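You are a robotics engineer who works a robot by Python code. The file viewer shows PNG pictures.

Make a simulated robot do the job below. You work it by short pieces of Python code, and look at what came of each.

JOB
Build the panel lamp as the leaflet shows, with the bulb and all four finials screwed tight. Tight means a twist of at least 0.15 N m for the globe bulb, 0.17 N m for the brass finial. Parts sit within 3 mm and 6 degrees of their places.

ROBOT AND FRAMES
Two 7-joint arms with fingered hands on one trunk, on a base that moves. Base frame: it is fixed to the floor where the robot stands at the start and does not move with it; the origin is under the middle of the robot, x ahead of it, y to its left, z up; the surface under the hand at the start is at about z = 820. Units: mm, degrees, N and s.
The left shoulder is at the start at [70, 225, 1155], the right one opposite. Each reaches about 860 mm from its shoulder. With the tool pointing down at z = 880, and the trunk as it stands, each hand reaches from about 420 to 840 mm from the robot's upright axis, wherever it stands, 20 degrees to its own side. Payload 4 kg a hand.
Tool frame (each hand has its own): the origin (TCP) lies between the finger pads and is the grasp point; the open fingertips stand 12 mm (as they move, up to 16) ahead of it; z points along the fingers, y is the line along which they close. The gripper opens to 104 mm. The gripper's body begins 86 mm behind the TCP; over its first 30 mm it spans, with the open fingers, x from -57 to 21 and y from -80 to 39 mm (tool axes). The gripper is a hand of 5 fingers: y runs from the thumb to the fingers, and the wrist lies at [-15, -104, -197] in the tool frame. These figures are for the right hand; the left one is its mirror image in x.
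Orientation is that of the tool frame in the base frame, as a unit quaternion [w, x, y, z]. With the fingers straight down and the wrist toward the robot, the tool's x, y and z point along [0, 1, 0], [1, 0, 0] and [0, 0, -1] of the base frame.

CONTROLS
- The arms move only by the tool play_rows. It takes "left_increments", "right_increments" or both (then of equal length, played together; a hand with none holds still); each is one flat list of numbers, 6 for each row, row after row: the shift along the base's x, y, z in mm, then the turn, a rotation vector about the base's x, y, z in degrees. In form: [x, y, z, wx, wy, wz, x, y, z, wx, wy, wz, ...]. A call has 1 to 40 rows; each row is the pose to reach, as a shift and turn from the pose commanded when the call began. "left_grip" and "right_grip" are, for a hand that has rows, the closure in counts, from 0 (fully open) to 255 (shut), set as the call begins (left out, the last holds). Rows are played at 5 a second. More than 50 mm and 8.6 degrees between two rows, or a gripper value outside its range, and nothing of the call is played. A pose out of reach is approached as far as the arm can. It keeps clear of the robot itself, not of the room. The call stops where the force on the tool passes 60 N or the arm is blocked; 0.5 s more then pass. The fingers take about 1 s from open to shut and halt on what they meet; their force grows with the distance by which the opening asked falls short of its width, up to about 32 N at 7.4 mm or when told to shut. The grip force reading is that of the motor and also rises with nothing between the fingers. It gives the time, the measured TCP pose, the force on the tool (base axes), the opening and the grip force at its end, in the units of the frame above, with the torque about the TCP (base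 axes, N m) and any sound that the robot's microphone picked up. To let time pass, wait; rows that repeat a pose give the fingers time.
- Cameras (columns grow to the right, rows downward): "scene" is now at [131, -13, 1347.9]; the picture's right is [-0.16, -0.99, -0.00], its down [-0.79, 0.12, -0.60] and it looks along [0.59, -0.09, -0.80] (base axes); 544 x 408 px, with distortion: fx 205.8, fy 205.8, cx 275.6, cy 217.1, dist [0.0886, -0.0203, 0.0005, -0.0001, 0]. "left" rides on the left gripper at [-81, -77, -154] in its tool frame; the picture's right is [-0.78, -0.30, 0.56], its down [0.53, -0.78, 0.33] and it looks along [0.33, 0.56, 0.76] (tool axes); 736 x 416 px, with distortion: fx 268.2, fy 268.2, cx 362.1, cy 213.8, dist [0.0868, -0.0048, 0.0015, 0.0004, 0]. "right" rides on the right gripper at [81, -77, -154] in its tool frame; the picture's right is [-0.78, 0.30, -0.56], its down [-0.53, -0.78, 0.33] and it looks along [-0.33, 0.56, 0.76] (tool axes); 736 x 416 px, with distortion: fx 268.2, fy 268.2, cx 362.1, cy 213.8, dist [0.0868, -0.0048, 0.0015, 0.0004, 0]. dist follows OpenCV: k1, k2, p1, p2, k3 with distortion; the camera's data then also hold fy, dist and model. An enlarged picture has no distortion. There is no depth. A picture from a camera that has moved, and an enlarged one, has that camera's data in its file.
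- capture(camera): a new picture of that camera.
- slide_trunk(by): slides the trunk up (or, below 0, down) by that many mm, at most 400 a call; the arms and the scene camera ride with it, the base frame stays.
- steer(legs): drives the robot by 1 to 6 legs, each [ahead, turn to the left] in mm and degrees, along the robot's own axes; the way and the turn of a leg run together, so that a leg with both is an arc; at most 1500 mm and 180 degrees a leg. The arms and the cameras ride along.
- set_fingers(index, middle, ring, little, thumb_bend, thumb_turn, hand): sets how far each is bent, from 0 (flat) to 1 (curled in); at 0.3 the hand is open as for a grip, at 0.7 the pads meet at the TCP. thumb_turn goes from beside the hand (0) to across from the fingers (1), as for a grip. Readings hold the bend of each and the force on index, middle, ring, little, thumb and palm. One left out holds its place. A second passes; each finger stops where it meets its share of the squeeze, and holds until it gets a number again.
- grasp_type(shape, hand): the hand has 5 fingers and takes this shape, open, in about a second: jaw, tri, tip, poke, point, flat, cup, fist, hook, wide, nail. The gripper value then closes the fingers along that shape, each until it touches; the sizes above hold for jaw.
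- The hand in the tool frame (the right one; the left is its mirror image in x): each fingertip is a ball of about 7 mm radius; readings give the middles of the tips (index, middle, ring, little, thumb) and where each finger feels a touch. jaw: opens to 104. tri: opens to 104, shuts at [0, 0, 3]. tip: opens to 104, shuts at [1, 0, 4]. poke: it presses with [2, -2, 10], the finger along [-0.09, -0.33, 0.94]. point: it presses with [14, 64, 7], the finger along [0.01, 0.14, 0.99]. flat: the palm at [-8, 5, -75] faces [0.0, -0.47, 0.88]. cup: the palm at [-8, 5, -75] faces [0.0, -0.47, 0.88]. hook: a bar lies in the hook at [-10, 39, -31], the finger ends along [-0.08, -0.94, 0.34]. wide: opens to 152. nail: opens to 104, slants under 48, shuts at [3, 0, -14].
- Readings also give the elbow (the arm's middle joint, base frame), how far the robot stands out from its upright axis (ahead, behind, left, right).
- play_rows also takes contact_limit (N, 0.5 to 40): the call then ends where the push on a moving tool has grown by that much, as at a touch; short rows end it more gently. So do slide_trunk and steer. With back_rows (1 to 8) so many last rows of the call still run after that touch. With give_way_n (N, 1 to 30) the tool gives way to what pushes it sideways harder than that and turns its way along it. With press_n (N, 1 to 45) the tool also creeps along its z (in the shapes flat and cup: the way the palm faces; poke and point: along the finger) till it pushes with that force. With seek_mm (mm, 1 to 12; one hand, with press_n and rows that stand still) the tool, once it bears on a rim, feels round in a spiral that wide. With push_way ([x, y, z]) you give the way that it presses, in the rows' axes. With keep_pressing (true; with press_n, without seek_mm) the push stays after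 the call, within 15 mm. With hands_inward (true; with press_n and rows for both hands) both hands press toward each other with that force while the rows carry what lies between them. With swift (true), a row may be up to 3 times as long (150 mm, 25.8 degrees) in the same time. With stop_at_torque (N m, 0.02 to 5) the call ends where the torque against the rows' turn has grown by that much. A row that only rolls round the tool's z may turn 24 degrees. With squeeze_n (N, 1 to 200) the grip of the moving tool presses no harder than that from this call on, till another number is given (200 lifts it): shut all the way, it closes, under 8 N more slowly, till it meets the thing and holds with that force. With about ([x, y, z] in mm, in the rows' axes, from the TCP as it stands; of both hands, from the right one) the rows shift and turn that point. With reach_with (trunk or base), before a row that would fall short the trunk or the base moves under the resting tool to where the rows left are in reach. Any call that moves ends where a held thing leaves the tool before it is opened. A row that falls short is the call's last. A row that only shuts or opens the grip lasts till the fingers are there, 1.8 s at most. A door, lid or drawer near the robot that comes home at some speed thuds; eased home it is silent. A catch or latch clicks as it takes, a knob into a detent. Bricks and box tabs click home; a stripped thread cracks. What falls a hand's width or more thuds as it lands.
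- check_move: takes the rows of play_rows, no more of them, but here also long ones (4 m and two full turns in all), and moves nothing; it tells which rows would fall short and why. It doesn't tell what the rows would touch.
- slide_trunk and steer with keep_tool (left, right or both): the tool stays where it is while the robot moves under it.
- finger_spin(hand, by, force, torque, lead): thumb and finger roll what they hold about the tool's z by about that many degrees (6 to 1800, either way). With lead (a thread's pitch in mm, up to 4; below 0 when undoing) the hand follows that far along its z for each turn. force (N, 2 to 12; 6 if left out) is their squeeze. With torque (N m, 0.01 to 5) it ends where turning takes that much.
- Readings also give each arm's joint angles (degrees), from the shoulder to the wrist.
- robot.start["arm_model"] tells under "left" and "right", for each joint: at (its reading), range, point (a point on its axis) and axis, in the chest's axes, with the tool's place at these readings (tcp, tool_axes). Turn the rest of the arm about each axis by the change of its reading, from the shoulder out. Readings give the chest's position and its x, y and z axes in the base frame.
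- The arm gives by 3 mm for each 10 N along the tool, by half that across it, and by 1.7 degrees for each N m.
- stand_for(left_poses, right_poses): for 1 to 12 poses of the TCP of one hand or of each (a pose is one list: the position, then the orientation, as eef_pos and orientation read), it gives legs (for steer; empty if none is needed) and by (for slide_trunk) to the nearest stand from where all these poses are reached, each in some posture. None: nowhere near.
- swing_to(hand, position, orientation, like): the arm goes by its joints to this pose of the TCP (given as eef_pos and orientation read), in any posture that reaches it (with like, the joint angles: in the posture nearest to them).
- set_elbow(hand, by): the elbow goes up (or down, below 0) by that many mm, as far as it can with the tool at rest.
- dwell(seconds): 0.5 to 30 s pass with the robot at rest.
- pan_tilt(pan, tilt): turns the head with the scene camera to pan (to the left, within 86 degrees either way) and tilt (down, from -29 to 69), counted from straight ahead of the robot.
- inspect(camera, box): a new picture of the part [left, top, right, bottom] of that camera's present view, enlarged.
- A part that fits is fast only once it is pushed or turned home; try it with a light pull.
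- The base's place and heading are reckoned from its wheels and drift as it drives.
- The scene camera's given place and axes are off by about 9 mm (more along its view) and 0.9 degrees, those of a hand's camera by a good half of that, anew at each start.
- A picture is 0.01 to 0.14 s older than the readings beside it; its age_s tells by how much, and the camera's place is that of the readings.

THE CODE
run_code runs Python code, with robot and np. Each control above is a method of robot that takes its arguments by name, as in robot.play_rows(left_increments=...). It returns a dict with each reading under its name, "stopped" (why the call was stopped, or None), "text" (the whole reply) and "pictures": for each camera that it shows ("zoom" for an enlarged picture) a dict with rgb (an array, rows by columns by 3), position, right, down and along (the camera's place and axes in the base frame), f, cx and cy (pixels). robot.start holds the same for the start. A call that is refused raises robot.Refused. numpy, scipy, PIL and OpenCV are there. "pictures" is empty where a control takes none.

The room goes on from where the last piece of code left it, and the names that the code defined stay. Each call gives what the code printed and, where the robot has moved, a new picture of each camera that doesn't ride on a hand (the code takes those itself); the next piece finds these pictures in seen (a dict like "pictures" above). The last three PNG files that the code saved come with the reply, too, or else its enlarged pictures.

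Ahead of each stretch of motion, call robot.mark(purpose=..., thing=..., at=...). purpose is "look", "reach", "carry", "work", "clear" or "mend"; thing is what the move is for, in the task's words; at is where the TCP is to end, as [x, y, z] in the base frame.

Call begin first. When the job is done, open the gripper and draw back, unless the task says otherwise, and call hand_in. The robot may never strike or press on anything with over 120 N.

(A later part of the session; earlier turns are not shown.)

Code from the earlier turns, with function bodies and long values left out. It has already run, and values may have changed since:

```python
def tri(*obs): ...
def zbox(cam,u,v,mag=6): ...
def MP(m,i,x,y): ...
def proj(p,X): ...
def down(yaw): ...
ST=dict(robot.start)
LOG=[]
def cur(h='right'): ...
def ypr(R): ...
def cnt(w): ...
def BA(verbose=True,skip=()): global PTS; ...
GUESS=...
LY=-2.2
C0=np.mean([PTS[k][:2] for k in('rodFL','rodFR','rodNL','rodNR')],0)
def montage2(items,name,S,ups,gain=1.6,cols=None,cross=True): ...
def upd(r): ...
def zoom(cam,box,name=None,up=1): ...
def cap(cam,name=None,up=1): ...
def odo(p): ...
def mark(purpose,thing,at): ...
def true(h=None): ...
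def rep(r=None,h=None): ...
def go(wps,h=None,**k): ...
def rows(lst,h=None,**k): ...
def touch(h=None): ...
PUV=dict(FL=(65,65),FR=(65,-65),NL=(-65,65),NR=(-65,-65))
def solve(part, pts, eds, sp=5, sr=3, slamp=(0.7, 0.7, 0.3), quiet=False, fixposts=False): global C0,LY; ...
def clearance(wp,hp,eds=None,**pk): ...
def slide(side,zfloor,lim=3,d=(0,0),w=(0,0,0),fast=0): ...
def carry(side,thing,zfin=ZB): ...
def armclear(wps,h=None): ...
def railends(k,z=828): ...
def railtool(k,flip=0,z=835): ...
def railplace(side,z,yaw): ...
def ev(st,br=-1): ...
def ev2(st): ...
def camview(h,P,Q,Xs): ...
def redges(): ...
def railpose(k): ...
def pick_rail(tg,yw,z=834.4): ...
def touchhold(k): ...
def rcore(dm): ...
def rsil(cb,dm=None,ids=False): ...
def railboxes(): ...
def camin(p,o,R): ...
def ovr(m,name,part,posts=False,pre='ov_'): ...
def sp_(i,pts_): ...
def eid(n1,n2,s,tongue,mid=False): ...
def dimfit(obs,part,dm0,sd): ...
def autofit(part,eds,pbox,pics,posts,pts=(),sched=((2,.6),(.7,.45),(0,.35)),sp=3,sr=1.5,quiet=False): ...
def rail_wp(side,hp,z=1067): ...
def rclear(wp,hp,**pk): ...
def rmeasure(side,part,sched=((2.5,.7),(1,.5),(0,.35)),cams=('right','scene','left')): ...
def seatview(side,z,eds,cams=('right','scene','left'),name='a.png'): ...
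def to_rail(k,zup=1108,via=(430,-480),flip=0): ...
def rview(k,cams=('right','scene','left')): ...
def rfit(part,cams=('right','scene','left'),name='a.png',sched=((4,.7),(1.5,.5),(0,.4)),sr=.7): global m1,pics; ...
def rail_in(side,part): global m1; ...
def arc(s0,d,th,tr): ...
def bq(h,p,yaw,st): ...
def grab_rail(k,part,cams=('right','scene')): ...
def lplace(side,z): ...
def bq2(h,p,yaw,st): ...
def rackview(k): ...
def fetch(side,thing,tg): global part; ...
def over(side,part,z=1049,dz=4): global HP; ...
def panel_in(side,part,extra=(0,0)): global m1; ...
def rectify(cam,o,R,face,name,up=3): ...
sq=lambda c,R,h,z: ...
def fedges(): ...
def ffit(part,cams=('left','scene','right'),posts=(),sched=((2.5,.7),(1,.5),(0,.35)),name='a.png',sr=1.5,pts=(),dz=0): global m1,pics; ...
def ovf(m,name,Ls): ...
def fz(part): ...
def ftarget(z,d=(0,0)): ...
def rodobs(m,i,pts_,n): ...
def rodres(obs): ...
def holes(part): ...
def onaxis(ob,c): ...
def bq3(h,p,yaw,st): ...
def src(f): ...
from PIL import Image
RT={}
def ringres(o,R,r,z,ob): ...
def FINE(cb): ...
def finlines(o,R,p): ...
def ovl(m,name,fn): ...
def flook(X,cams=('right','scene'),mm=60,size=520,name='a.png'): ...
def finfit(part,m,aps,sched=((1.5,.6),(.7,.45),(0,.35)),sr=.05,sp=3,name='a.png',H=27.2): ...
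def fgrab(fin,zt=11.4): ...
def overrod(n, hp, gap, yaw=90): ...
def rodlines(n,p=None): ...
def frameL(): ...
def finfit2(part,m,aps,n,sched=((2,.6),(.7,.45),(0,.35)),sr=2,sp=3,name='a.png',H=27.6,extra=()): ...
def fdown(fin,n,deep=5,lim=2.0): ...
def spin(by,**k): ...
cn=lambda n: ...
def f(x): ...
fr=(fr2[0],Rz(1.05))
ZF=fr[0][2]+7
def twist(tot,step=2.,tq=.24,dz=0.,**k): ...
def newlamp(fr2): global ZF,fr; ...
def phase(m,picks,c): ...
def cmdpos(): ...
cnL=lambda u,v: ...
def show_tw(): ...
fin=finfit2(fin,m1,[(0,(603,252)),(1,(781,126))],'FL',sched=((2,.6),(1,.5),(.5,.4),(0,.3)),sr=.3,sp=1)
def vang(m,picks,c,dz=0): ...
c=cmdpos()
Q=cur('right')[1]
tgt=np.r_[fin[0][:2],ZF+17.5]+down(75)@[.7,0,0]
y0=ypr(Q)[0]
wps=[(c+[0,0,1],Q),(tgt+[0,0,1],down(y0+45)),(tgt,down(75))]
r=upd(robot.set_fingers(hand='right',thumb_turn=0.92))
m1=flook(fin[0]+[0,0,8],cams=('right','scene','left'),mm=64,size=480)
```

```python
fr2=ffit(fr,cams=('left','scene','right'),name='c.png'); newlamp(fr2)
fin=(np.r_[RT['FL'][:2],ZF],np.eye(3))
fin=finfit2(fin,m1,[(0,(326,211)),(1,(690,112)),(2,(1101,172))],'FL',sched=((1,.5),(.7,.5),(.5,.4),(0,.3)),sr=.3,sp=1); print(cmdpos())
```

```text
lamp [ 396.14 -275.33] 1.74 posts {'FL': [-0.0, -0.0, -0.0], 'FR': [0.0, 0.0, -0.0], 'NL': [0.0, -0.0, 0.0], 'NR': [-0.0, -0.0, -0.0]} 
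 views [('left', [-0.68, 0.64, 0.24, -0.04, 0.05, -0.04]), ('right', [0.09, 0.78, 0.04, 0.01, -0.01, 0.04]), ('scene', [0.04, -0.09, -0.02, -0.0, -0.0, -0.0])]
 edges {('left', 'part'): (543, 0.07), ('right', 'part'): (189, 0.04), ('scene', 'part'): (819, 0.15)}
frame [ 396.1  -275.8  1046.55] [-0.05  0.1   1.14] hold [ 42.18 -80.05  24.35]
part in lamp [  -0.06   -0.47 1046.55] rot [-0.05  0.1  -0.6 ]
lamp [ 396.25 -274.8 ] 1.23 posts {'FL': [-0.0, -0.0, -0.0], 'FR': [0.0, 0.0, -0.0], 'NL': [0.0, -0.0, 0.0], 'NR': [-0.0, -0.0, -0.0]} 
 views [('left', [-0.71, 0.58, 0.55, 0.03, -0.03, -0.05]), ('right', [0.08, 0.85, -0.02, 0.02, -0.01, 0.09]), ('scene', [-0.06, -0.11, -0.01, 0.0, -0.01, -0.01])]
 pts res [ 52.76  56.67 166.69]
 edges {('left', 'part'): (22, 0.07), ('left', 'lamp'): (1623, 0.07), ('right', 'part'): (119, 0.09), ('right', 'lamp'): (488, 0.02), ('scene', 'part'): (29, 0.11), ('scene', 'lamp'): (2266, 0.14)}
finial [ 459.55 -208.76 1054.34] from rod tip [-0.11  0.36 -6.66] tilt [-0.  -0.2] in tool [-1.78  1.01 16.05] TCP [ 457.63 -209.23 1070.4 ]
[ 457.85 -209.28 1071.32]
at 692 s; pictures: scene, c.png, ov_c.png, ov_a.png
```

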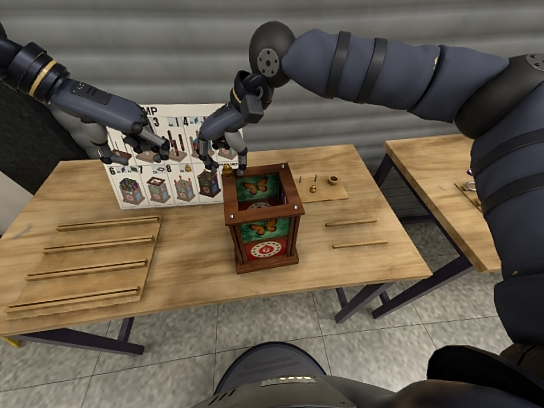

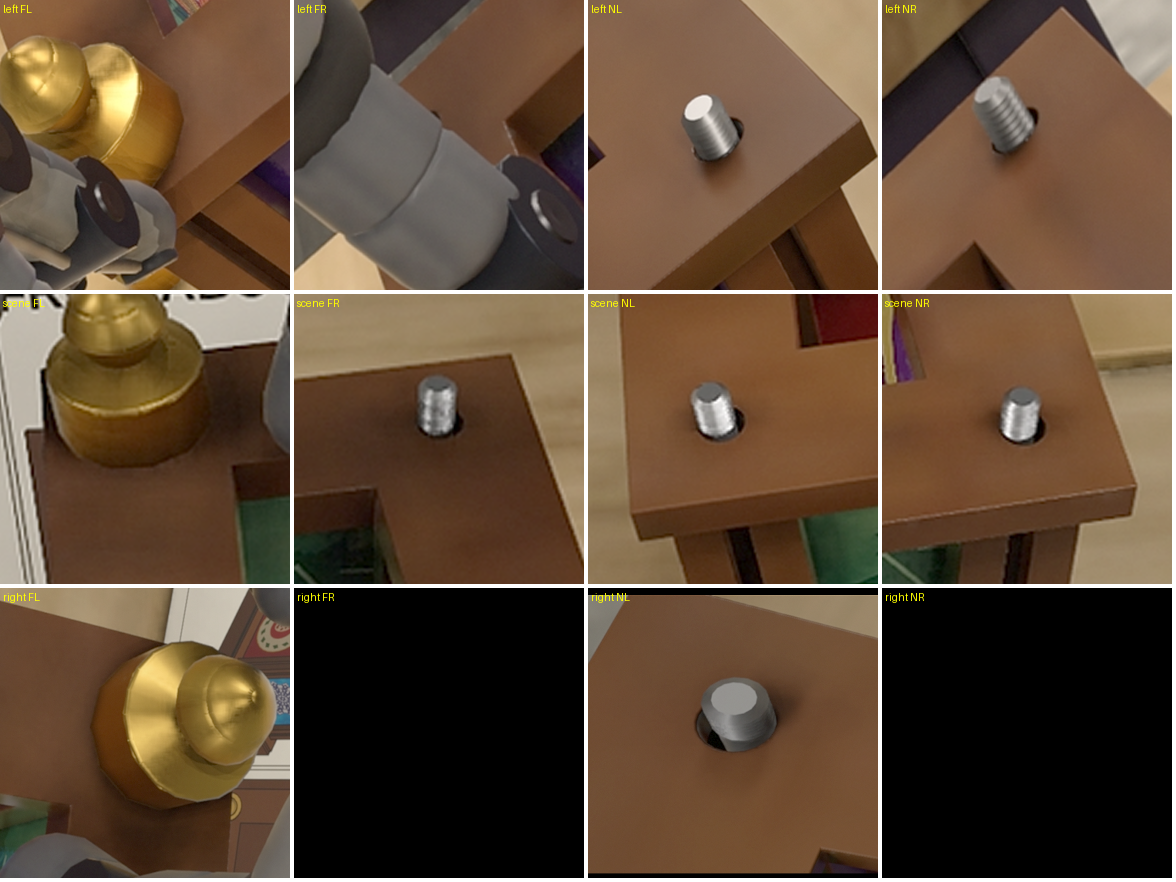

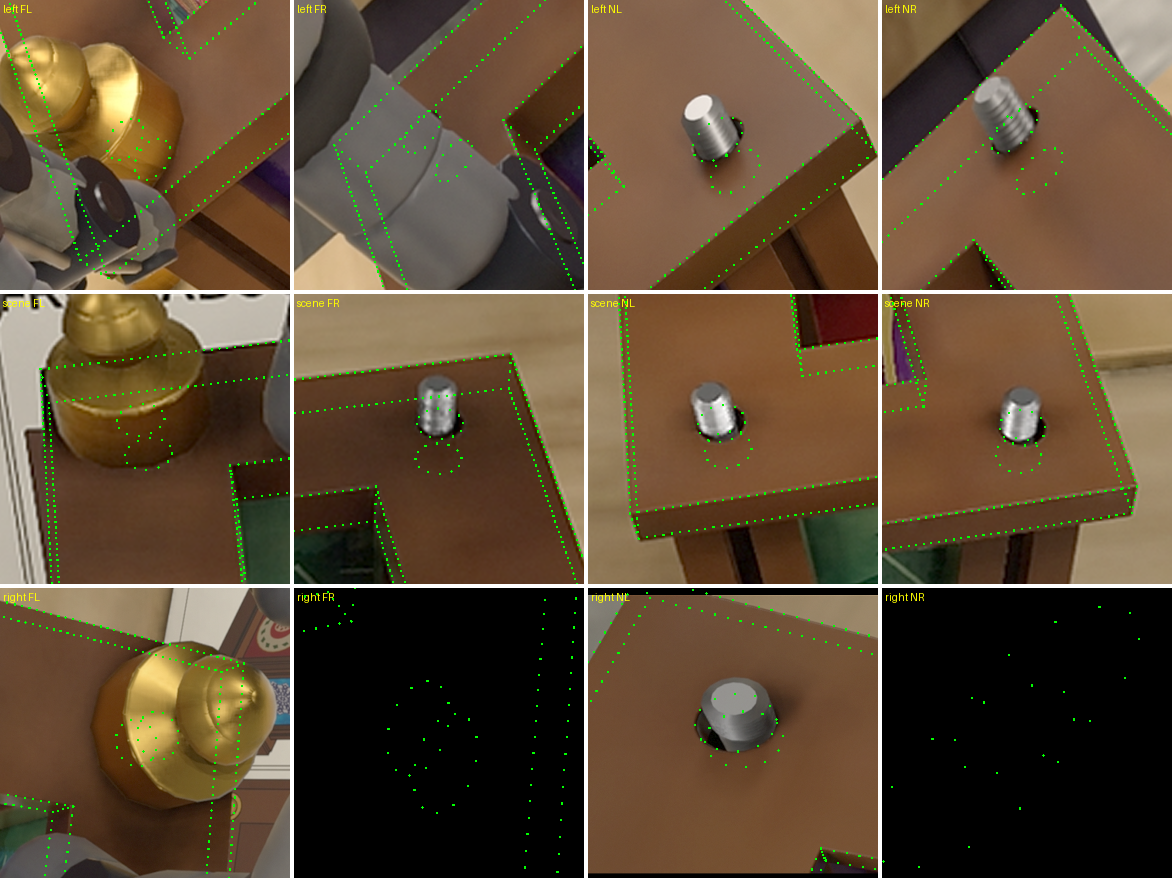

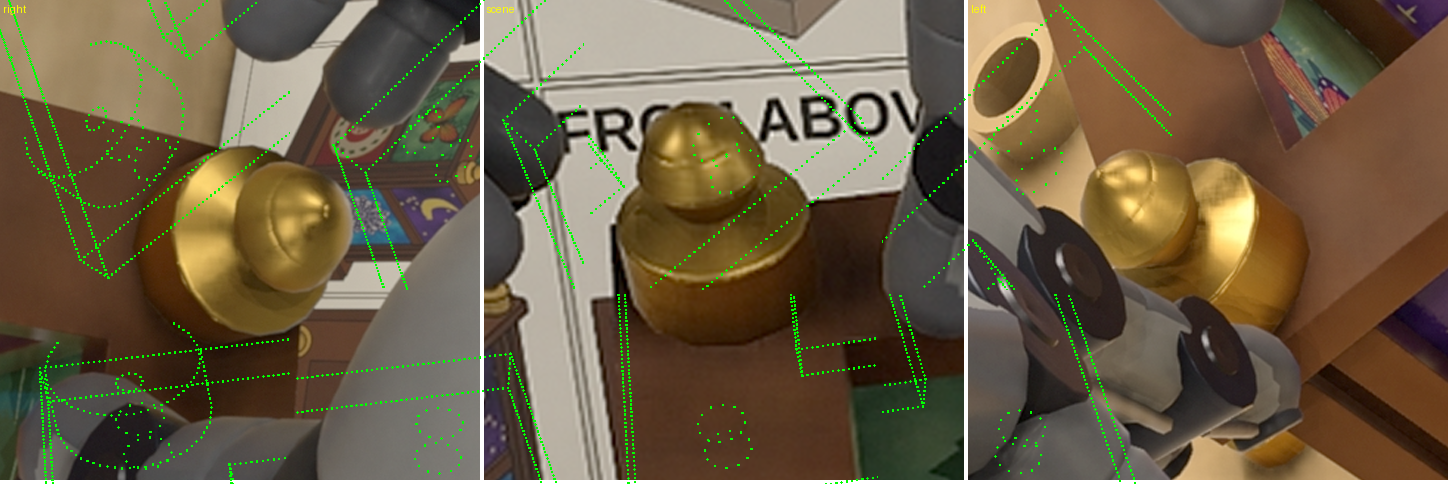

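```python
mf=m1
ob={'NL':[MP(mf,2,698,107),MP(mf,6,709,392),MP(mf,10,734,698)],'NR':[MP(mf,3,988,88),MP(mf,7,1020,396)]}
for n in ob:
    X,e=tri(*ob[n]); print(n,X.round(2),e,RT[n].round(2))
fin=(np.r_[RT['FL'][:2],ZF],np.eye(3))
m1=flook(fin[0]+[0,0,8],cams=('right','scene','left'),mm=64,size=480)
fin=finfit2(fin,m1,[],'FL',sched=((1,.5),(1,.5),(.5,.4),(0,.3)),sr=.3,sp=1); print(cmdpos())
```

```text
NL [ 330.21 -211.42 1061.16] [0.1, 0.1, 0.0] [ 329.5  -211.11 1061.  ]
NR [ 332.64 -341.08 1061.2 ] [0.1, 0.1] [ 331.6  -341.11 1061.  ]
lamp [ 396.25 -274.8 ] 1.23 posts {'FL': [-0.0, -0.0, -0.0], 'FR': [0.0, 0.0, -0.0], 'NL': [0.0, -0.0, 0.0], 'NR': [-0.0, -0.0, -0.0]} 
 views [('left', [-0.72, 0.56, 0.43, 0.0, -0.01, -0.05]), ('right', [0.2, 0.72, 0.38, 0.0, -0.01, 0.07]), ('scene', [-0.04, -0.1, -0.03, -0.0, -0.0, -0.0])]
 edges {('left', 'part'): (36, 0.1), ('left', 'lamp'): (410, 0.07), ('right', 'part'): (78, 0.13), ('right', 'lamp'): (124, 0.03), ('scene', 'part'): (29, 0.13), ('scene', 'lamp'): (564, 0.14)}
finial [ 460.09 -208.66 1053.75] from rod tip [ 0.42  0.46 -7.25] tilt [ 0.1 -0.1] in tool [-2.13  1.35 17.03] TCP [ 457.75 -209.37 1070.79]
[ 457.85 -209.28 1071.32]
at 692 s; pictures: scene, a.png, ov_a.png
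```

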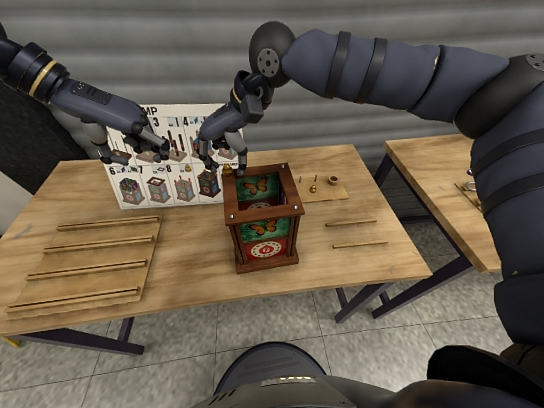

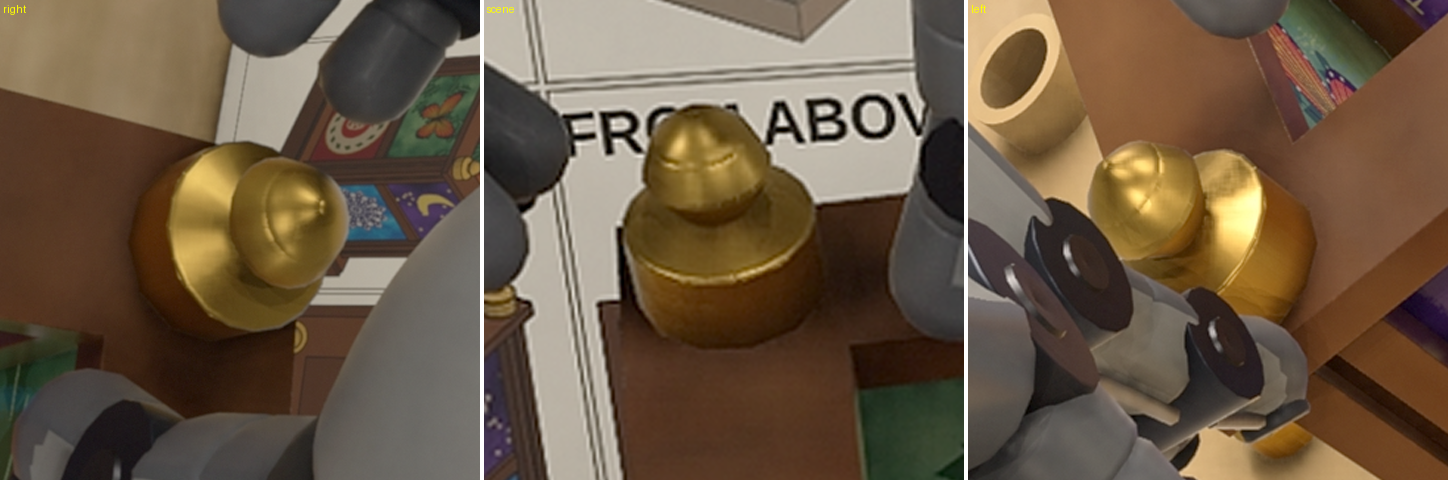

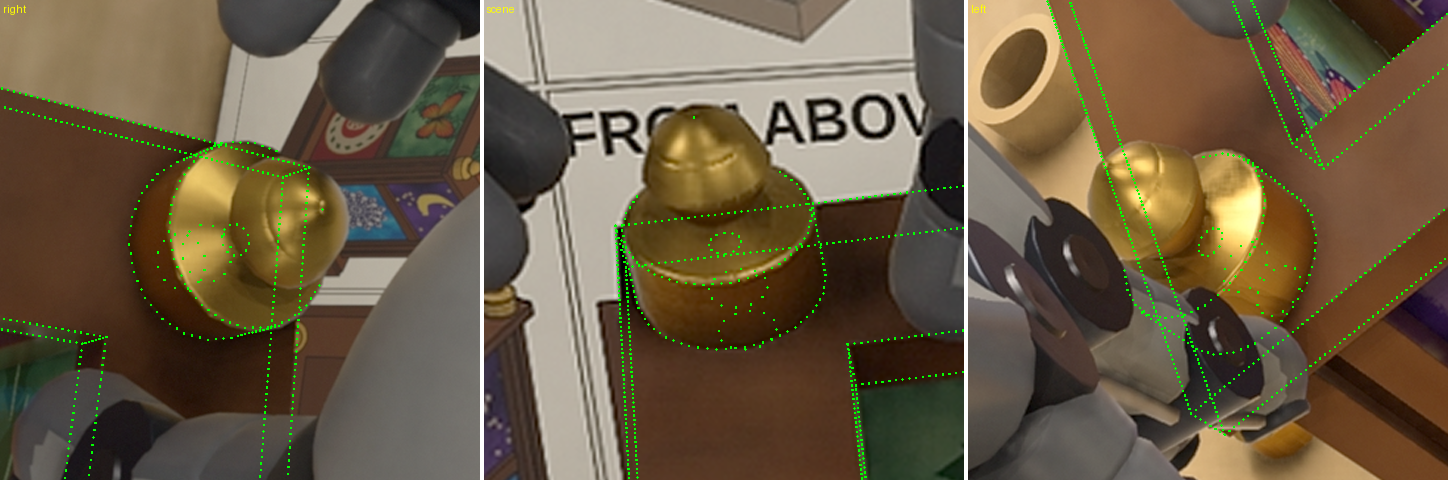

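```python
mark('work','brass finial',true()[0])
r=upd(robot.set_fingers(hand='right',middle=0.78,thumb_bend=0.78,thumb_turn=0.95)); show_tw(); print(r['right_bend'],r['right_grasp_force'],r['right_wrist_torque'],r['t'])
m1=flook(fin[0]+[0,0,8],cams=('right','scene','left'),mm=56,size=480)
```

```text
yaw 74.73801375553961 pos [ 458.86 -212.15 1072.2 ] Tz 0.03 F [1.4, -4.8, 2.3] ff [0.0, 3.5, 0.0, 0.0, 9.1, 0.0] 
   tips [[8.7, 28.7, 4.7], [-11.7, 12.0, -1.3], [7.9, -5.9, 1.7]] touch [None, [-7.1, 9.0, 0.2], None, None, [4.8, -3.7, 5.1]] stop None
[0.53, 0.7, 0.95, 0.96, 0.67, 0.98] 5.8 [-0.08, 0.05, 0.03] 693.7
at 694 s; pictures: scene, a.png
```

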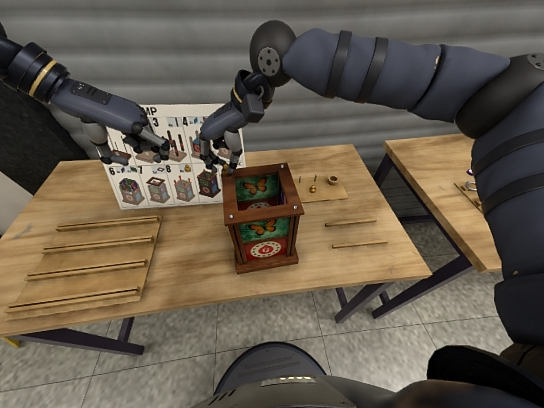

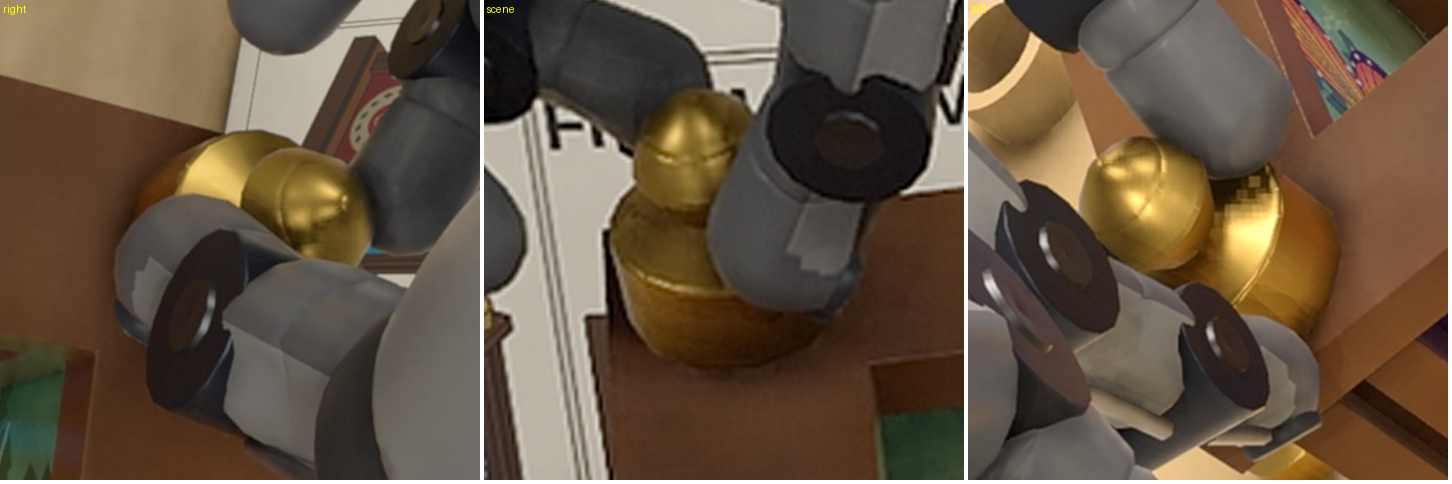

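```python
for n in ob: RT[n]=np.r_[tri(*ob[n])[0][:2],1061.0]
RT['FL']=np.r_[fin[0][:2],1061.]; RT['FR']=RT['NR']+(RT['FL']-RT['NL'])
A=np.r_[RT['FL'][:2],ZF+11.8]
mark('mend','brass finial',A+[0,0,33])
rows([[0,0,0]]*2,grip=cnt(40),squeeze_n=8,quiet=True); show_tw()
c=cmdpos(); Q=cur('right')[1]
go([(A+[0,0,33],down(65))],base=(c,Q))
r=upd(robot.grasp_type(shape='tip',hand='right')); rep(r)
mark('mend','brass finial',A)
rows([[0,0,0]],grip=cnt(34),quiet=True)
c=cmdpos(); print(c)
go([(A+[0,0,3],down(65))],base=(c,down(65)),hold=1); touch()
fin=(np.r_[RT['FL'][:2],ZF+.2],np.eye(3))
m1=flook(fin[0]+[0,0,8],cams=('right','scene','left'),mm=64,size=480); ovl(m1,'a.png',lambda p:finlines(*fin,p))
```

```text
yaw 74.85168104276978 pos [ 458.2  -208.95 1070.9 ] Tz -0.04 F [0.1, 0.5, -0.3] ff [0.0, 0.1, 0.1, 0.0, 0.0, 0.0] 
   tips [[9.0, 27.6, 4.3], [-8.7, 26.9, 3.4], [0.1, -28.9, 3.2]] touch None stop None
t=696.3 stop=None pos=[ 459.6  -209.16 1098.2 ] ypr=[65.43 -0.25 -0.06] F=[0.2, -0.4, -0.1] T=[-0.03, -0.01, -0.02] open=40.8 gf=0.0 ff=[0.0, 0.0, 0.0, 0.0, 0.0, 0.1] q=[105, 26, -91, 96, 100, -57, 5] chest=1193.1
   > right joints allow a turn about the tool's z of: [170.0, -100.0]
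t=697.2 stop=None pos=[ 459.5  -208.96 1098.1 ] ypr=[65.43 -0.14 -0.09] F=[-0.1, 0.2, 0.1] T=[0.01, 0.0, 0.02] open=98.1 gf=0.0 ff=[0.0, 0.0, 0.1, 0.0, 0.1, 0.0] q=[105, 26, -91, 96, 100, -57, 5] chest=1193.1
[ 459.89 -208.75 1098.19]
t=700.3 stop=None pos=[ 460.48 -210.37 1065.7 ] ypr=[65.43 -0.25 -0.06] F=[-0.4, -0.5, 0.1] T=[0.01, 0.0, -0.01] open=32.5 gf=0.0 ff=[0.0, 0.0, 0.1, 0.0, 0.1, 0.1] q=[102, 26, -94, 97, 97, -54, 6] chest=1196.2
   > right joints allow a turn about the tool's z of: [180.0, -110.0]
['right_fingertips: [[-0.5, 23.9, 3.6], [-9.4, -3.2, -48.2], [-23.7, -7.0, -55.5], [-35.6, -8.4, -61.7], [0.4, -25.4, 3.1]]']
at 700 s; pictures: scene, a.png, ov_a.png
```

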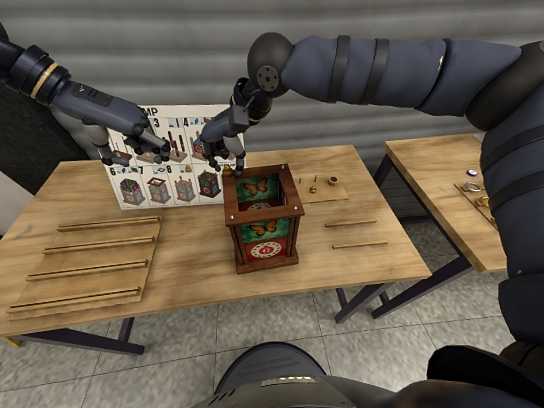

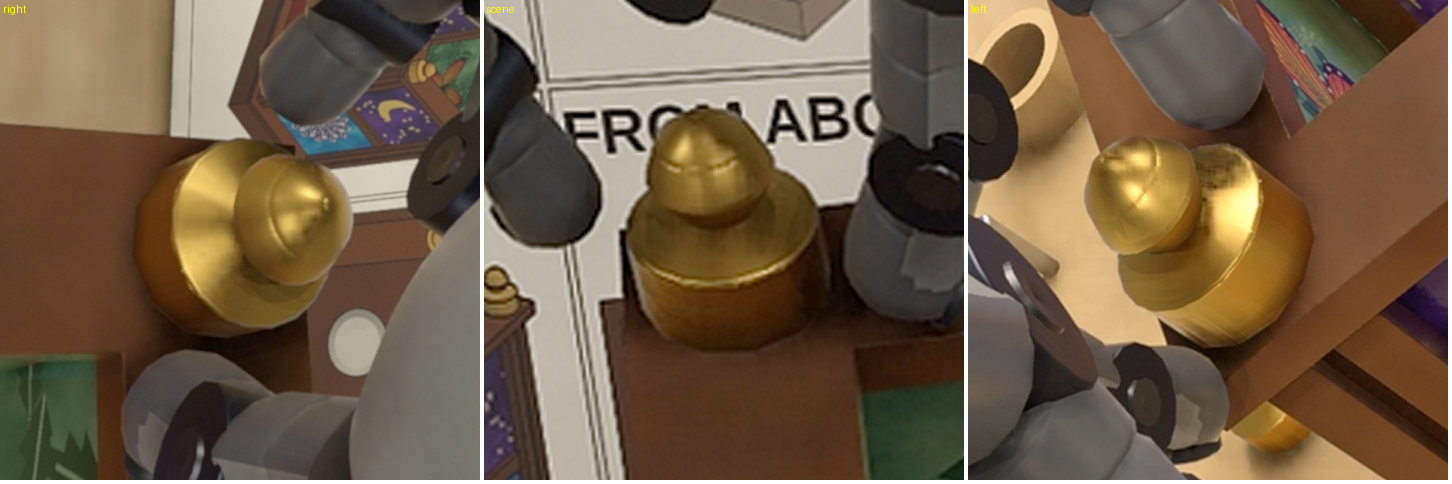

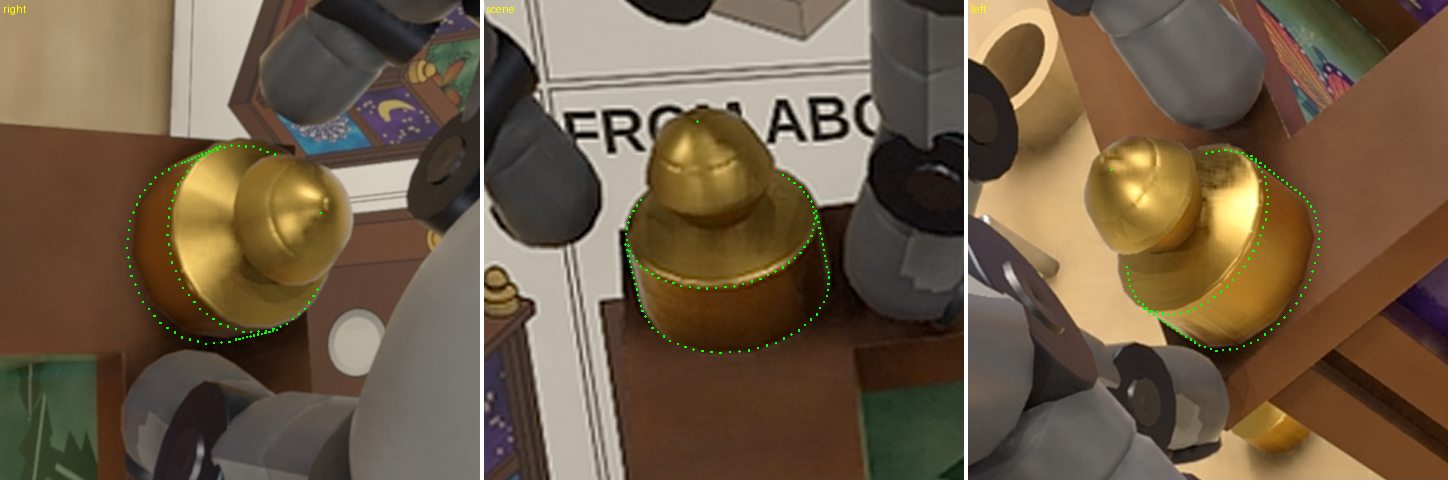

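```python
fin=finfit2(fin,m1,[(0,(326,204)),(1,(699,118)),(2,(1102,159))],'FL',sched=((1.5,.5),(1,.5),(.5,.4),(0,.3)),sr=.3,sp=1); print(cmdpos())
```

```text
lamp [ 396.25 -274.8 ] 1.23 posts {'FL': [-0.0, -0.0, -0.0], 'FR': [0.0, 0.0, -0.0], 'NL': [0.0, -0.0, 0.0], 'NR': [-0.0, -0.0, -0.0]} 
 views [('left', [-0.3, 0.65, -0.12, 0.06, 0.04, -0.03]), ('right', [-0.49, -0.99, -0.17, 0.02, 0.01, 0.03]), ('scene', [-0.08, -0.05, 0.03, -0.0, -0.0, -0.01])]
 pts res [0.29 0.32 0.18]
 edges {('left', 'part'): (60, 0.09), ('left', 'lamp'): (434, 0.07), ('right', 'part'): (78, 0.13), ('right', 'lamp'): (124, 0.05), ('scene', 'part'): (30, 0.2), ('scene', 'lamp'): (579, 0.14)}
finial [ 460.31 -208.85 1053.68] from rod tip [ 0.22 -0.19 -7.32] tilt [-1.  -0.2] in tool [-0.03 -0.32 12.73] TCP [ 460.4  -208.54 1066.41]
[ 460.49 -208.76 1067.81]
at 700 s; pictures: scene, ov_a.png
```

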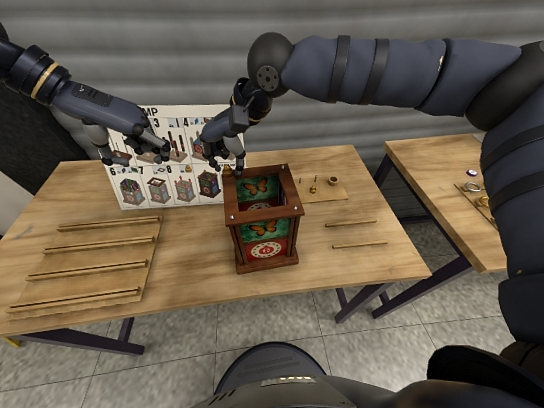

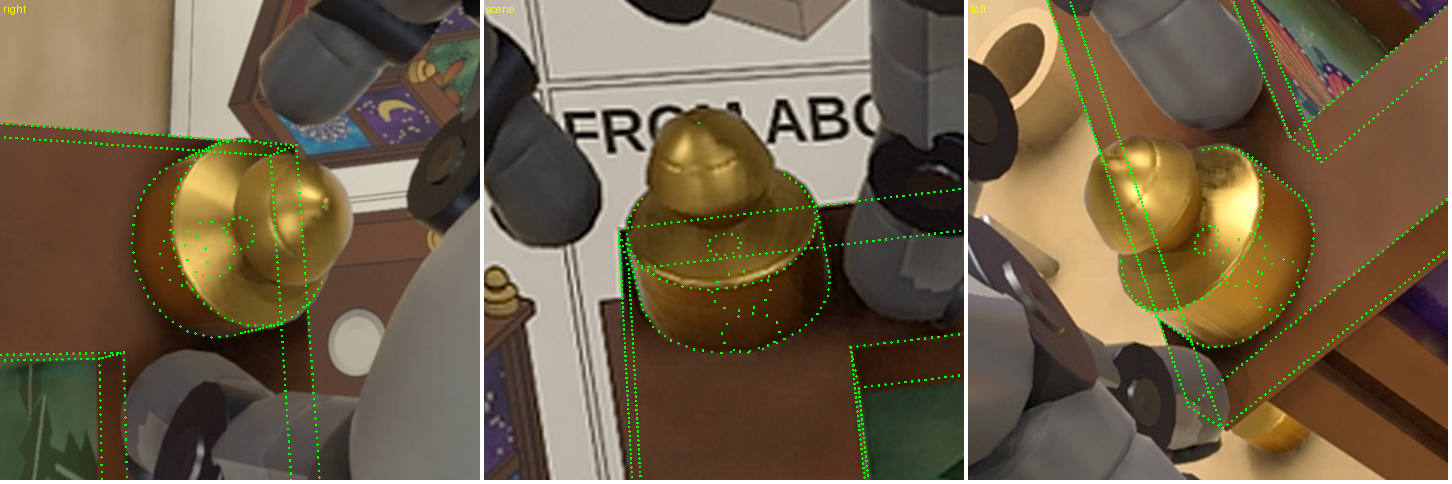

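```python
mark('work','brass finial',true()[0]-[0,0,1])
rows([[0,0,-1.6]]*2,grip=cnt(25),quiet=True); show_tw()
spin(38,force=12,torque=0.21); show_tw(); print(LOG[-1]['text'][-200:])
m1=flook(fin[0]+[0,0,8],cams=('right','scene','left'),mm=64,size=480)
```

```text
yaw 65.42783951663799 pos [ 461.2  -209.18 1066.2 ] Tz 0.0 F [0.7, -0.6, 0.0] ff [0.8, 0.1, 0.1, 0.1, 1.1, 0.0] 
   tips [[0.1, 17.9, 2.7], [-9.4, -3.2, -48.2], [0.1, -18.7, 2.9]] touch [[0.5, 11.6, 2.2], None, None, None, [-0.1, -11.7, 1.8]] stop None
t=746.0 stop=it turns too hard, or the strokes slip, at about 0.04 N m pos=[ 457.31 -207.84 1066.  ] ypr=[86.01  0.56 -0.37] F=[0.8, 0.7, 0.0] T=[0.0, 0.0, 0.0] open=33.6 gf=0.1 ff=[0.0, 0.0, 0.0, 0.1, 0.1, 0.1] q=[94, 24, -84, 90, 107, -62, -24] chest=1196.2
   > fingers rolled: 32.0
   > strokes: 2
   > stopped: it turns too hard, or the strokes slip, at about 0.04 N m
['right_fingertips: [[0.1, 24.3, 4.2], [-9.2, -4.4, -46.4], [-24.7, -6.1, -54.9], [-35.6, -8.4, -61.7], [-0.6, -24.7, 2.9]]']
{'fingers rolled': 32.0, 'strokes': 2} []
   yaw 86.00690995995048 pos [ 457.31 -207.84 1066.  ] Tz 0.0 F [0.8, 0.7, 0.0] ff [0.0, 0.0, 0.0, 0.1, 0.1, 0.1] 
   tips [[0.1, 24.3, 4.2], [-9.2, -4.4, -46.4], [-0.6, -24.7, 2.9]] touch None stop it turns too hard, or the strokes slip, at about 0.04 N m
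[[1.0, 0.0015, -0.0005], [-0.0015, 1.0, -0.0002], [0.0005, 0.0002, 1.0]]
head pan, tilt: [-8.9, 53.0]
fingers rolled: 32.0
strokes: 2
stopped: it turns too hard, or the strokes slip, at about 0.04 N m
at 746 s; pictures: scene, a.png
```

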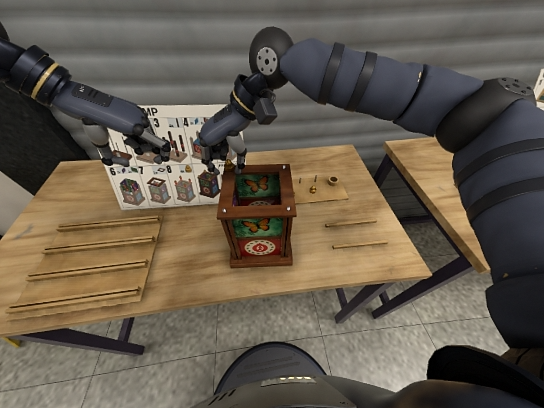

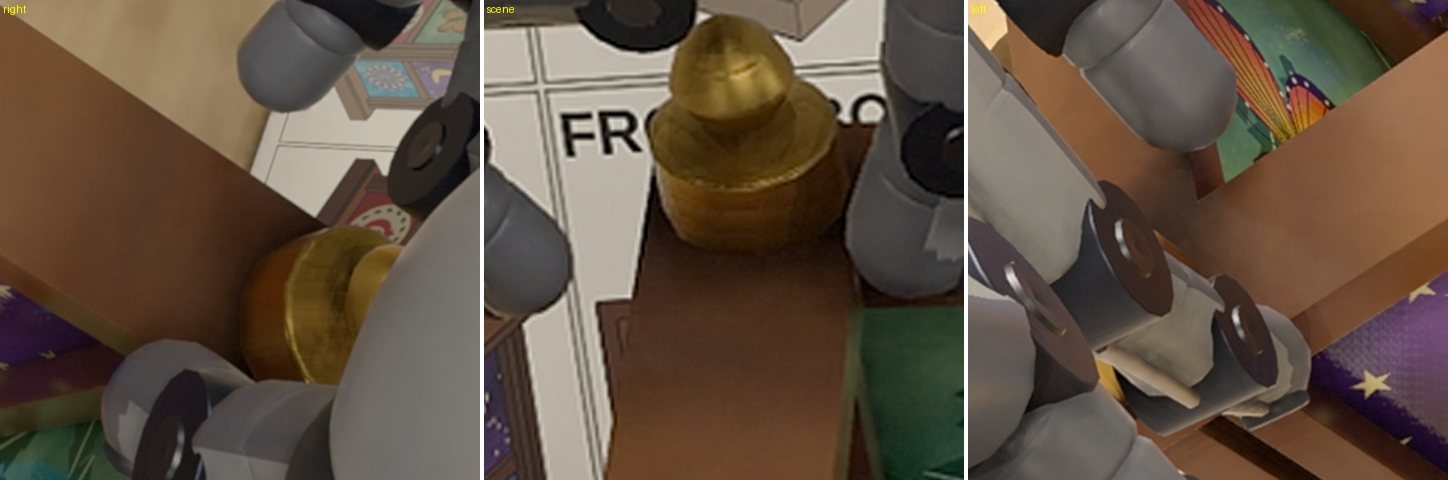

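```python
fs={c:cap(c) for c in('scene','left','right')}; items=[];ups=[]
gs={'FL':[19,-3,0],'FR':[0,0,0],'NL':[14,18,0],'NR':[-5,16,0]}
for c in('scene','left','right'):
    for n in PUV:
        X=RT[n]+gs[n]+[0,0,-4]; u,v=proj(fs[c],X); p=zbox(c,u,v,5); u,v=proj(p,X); items.append((p,u,v,c+' '+n)); ups.append(min(4,np.linalg.norm(X-p['position'])/p['f']*290/70))
mr=montage2(items,'a.png',290,ups,1.5,4)
p=fs['scene']; Image.fromarray(np.asarray(zoom('scene',[180,130,340,290])['rgb']).astype(np.uint8)).resize((816,816),Image.LANCZOS).save('b.png')
```

```text
at 746 s; pictures: a.png, b.png
```

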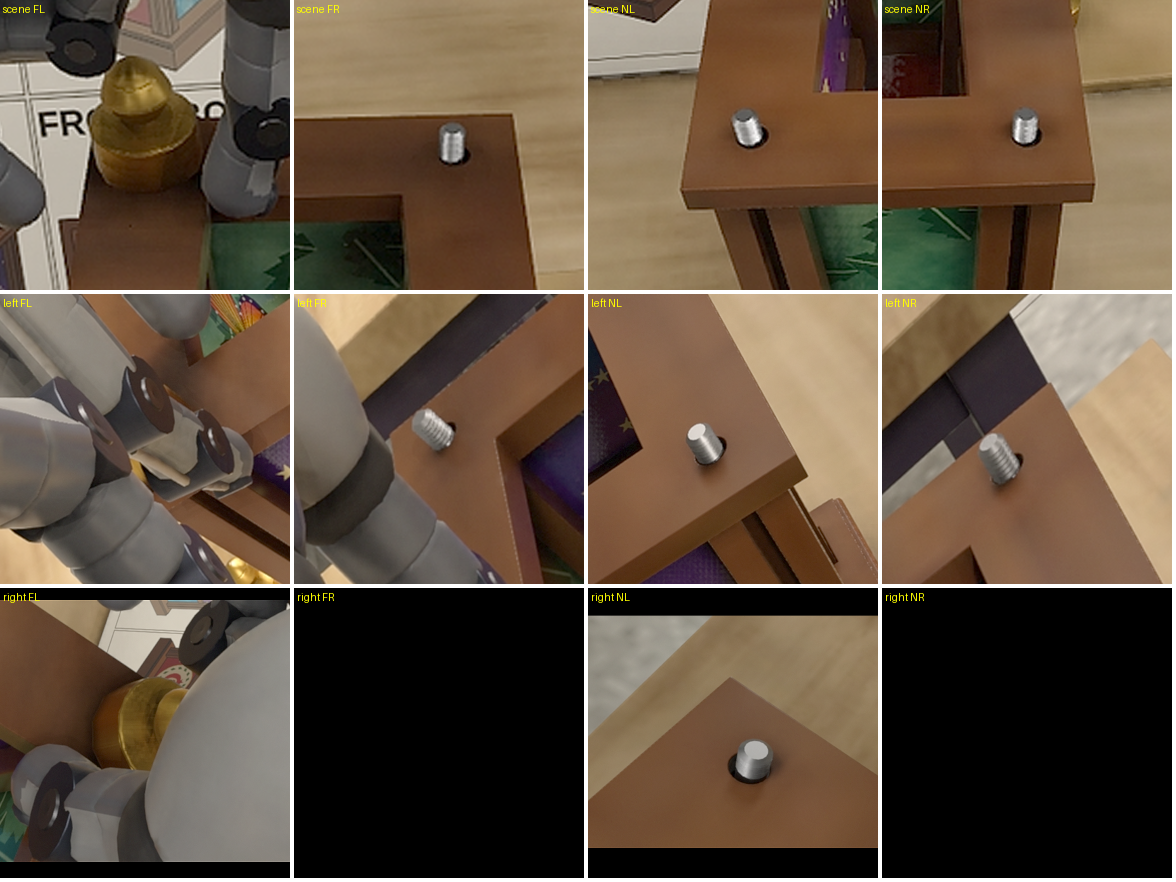

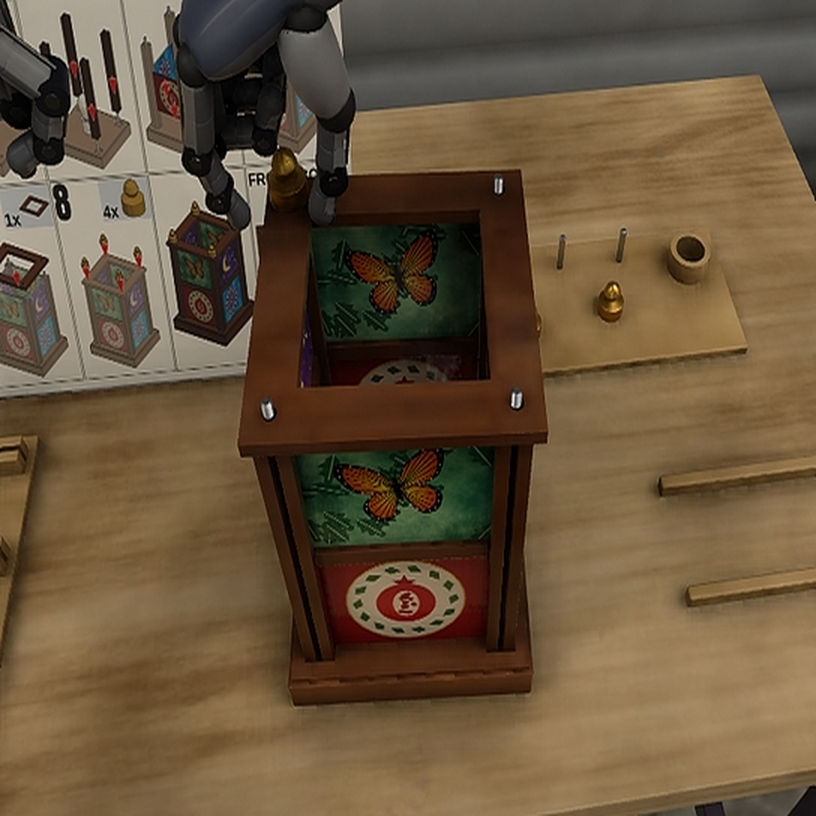

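```python
pts=[('part',cn('FR'),MP(mr,1,513,114)),('part',cn('NL'),MP(mr,2,681,190)),('part',cn('NR'),MP(mr,3,1095,183)),('part',cn('NL'),MP(mr,6,794,455)),('part',cn('NR'),MP(mr,7,1049,383)),('part',cn('NL'),MP(mr,10,730,678))]
fr2=solve(fr,pts,[],sp=30,sr=10,slamp=(.001,.001,.001),fixposts=True)
fr2=ffit(fr2,cams=('left','scene','right')); mf=m1
newlamp(fr2); print(RT,C0,LY)
for n,o_ in {'FR':[MP(mr,1,452,129),MP(mr,5,422,418)],'NL':[MP(mr,2,744,115),MP(mr,6,698,433),MP(mr,10,756,749)],'NR':[MP(mr,3,1025,114),MP(mr,7,989,441)]}.items():
    X,e=tri(*o_); print(n,X.round(2),e,RT[n].round(2)); RT[n]=np.r_[X[:2],1061.]
print({k:v for k,v in {**GUESS,**PTS}.items() if k[0] in 'bBcCs'})
```

```text
lamp [ 396.25 -274.8 ] 1.23 posts {'FL': [-0.0, -0.0, -0.0], 'FR': [0.0, 0.0, -0.0], 'NL': [0.0, -0.0, 0.0], 'NR': [-0.0, -0.0, -0.0]} 
 views [('left', [-0.18, 0.73, -0.62, 0.02, -0.01, -0.02]), ('right', [-0.44, -0.29, -0.06, -0.0, -0.0, 0.01]), ('scene', [0.04, -0.03, 0.04, -0.0, -0.0, 0.0])]
 pts res [0.02 0.05 0.05 0.05 0.01 0.02]
lamp [ 396.25 -274.8 ] 1.23 posts {'FL': [-0.0, -0.0, -0.0], 'FR': [0.0, 0.0, -0.0], 'NL': [0.0, -0.0, 0.0], 'NR': [-0.0, -0.0, -0.0]} 
 views [('left', [-0.01, 0.87, -0.62, -0.03, 0.03, -0.04]), ('right', [-0.57, -0.0, -0.01, -0.01, -0.05, 0.14]), ('scene', [0.04, -0.05, 0.04, -0.0, -0.0, -0.01])]
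 edges {('left', 'part'): (559, 0.05), ('right', 'part'): (166, 0.08), ('scene', 'part'): (754, 0.12)}
frame [ 405.58 -269.68 1046.56] [-0.08  0.03 -6.96] hold [ 47.19 -66.3   18.28]
part in lamp [   9.44    4.92 1046.56] rot [-0.08  0.03 -8.19]
{'FL': array([ 478.39, -212.23, 1061.  ]), 'FR': array([ 462.52, -340.91, 1061.  ]), 'NL': array([ 349.44, -196.64, 1061.  ]), 'NR': array([ 333.56, -325.32, 1061.  ])} [ 405.87 -268.71] -6.871090488700318
FR [ 462.58 -341.25 1060.89] [0.3, 0.3] [ 462.52 -340.91 1061.  ]
NL [ 349.33 -196.53 1060.78] [0.4, 0.3, 0.1] [ 349.44 -196.64 1061.  ]
NR [ 333.66 -325.6  1061.07] [0.1, 0.1] [ 333.56 -325.32 1061.  ]
{'sock': array([ 395.04, -278.38,  884.11]), 'sock0': array([ 395.17, -278.41,  884.73])}
at 746 s; pictures: a.png, ov_a.png
```

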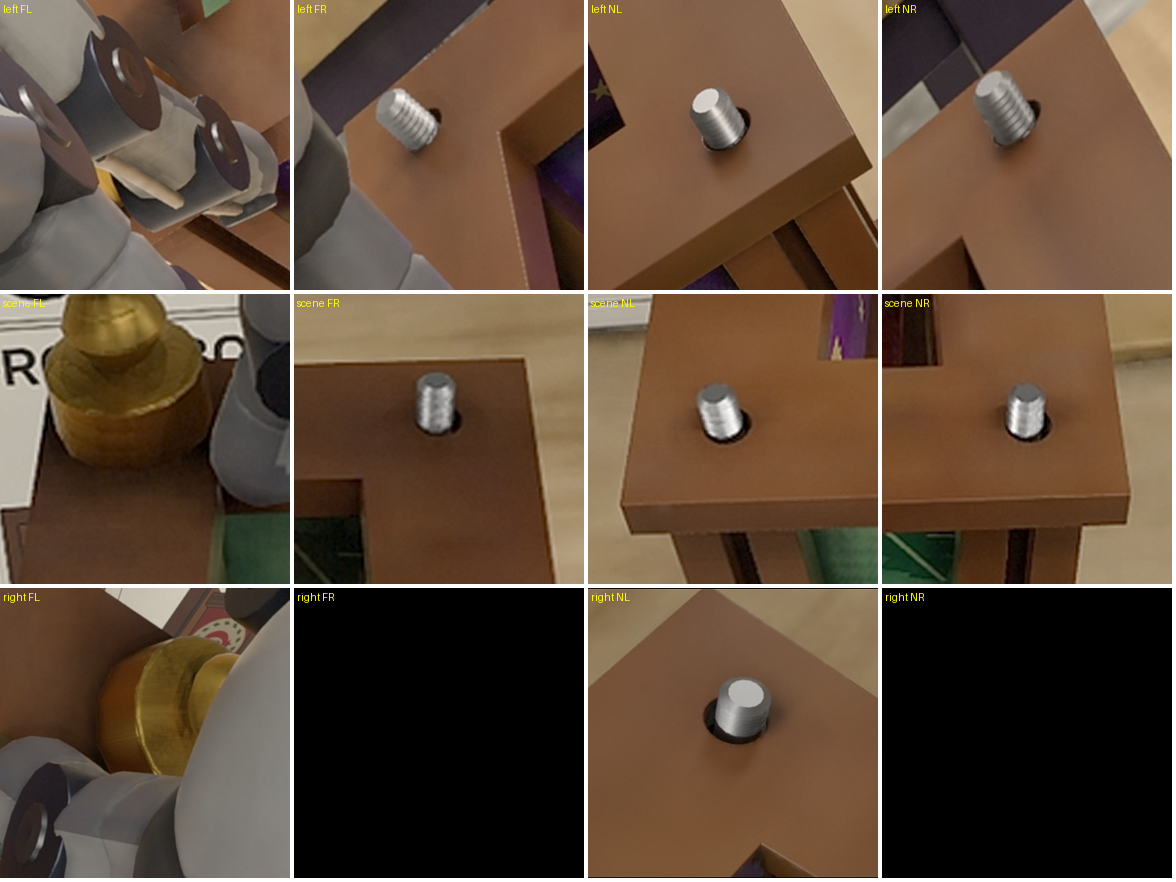

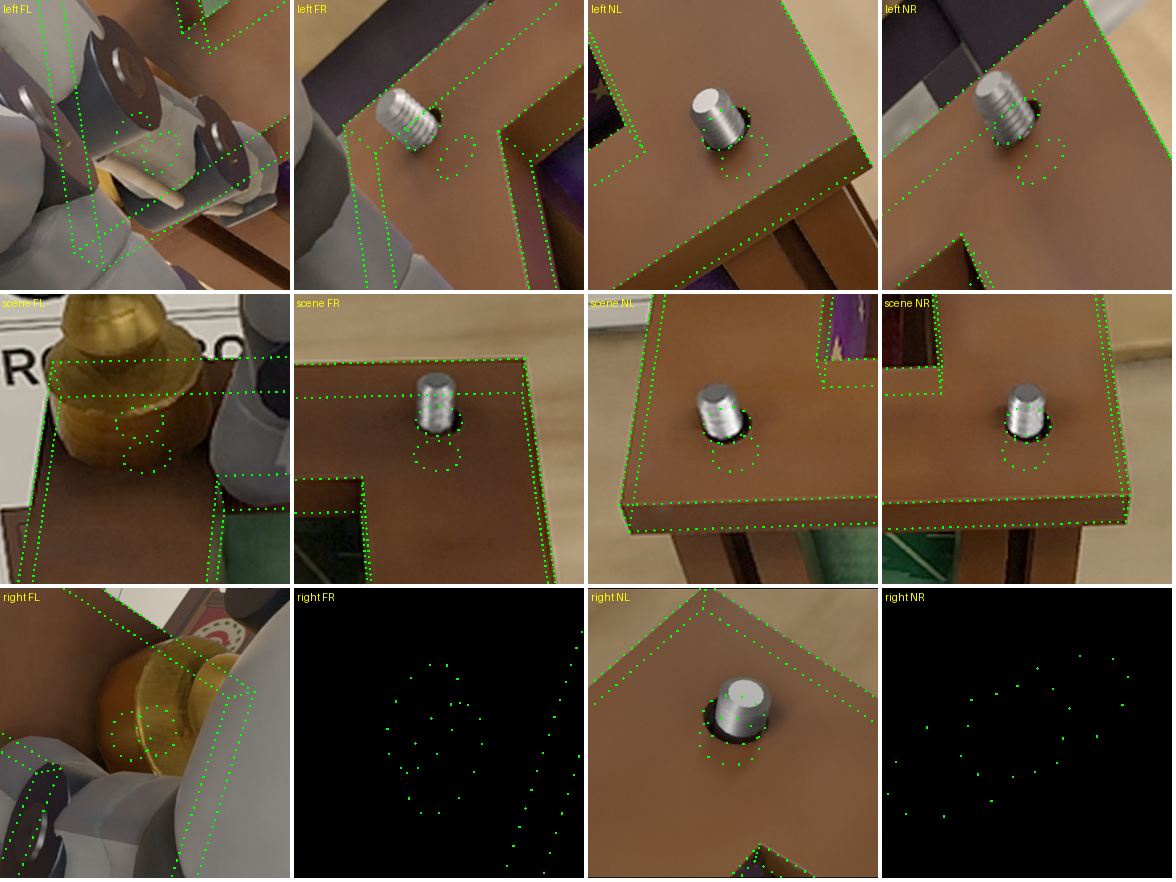

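```python
c=cmdpos(); print(c,true()[0]); Q=cur('right')[1]
A=np.r_[RT['FL'][:2],ZF+12.3]
mark('mend','brass finial',A)
go([(np.r_[c[0]+4,A[1],A[2]+1.2],Q),(A+[0,0,.6],down(86))],base=(c,Q),contact_limit=2.5,hold=1,blend=5); touch()
fin=(np.r_[RT['FL'][:2],ZF+.2],np.eye(3))
m1=flook(fin[0]+[0,0,8],cams=('right','scene','left'),mm=64,size=480); ovl(m1,'a.png',lambda p:finlines(*fin,p))
```

```text
[ 456.46 -207.45 1066.98] [ 457.08 -206.99 1065.89]
t=747.5 stop=None pos=[ 479.57 -211.8  1067.2 ] ypr=[85.78 -0.01 -0.23] F=[-0.1, 0.6, 0.1] T=[-0.02, -0.01, -0.04] open=33.6 gf=0.0 ff=[0.0, 0.1, 0.0, 0.0, 0.0, 0.0] q=[93, 23, -83, 84, 108, -65, -27] chest=1196.2
   > right joints allow a turn about the tool's z of: [190.0, -80.0]
['right_fingertips: [[0.1, 24.3, 4.2], [-9.2, -4.4, -46.4], [-24.7, -6.1, -54.9], [-35.6, -8.4, -61.7], [-0.6, -24.7, 2.9]]']
at 748 s; pictures: scene, a.png, ov_a.png
```

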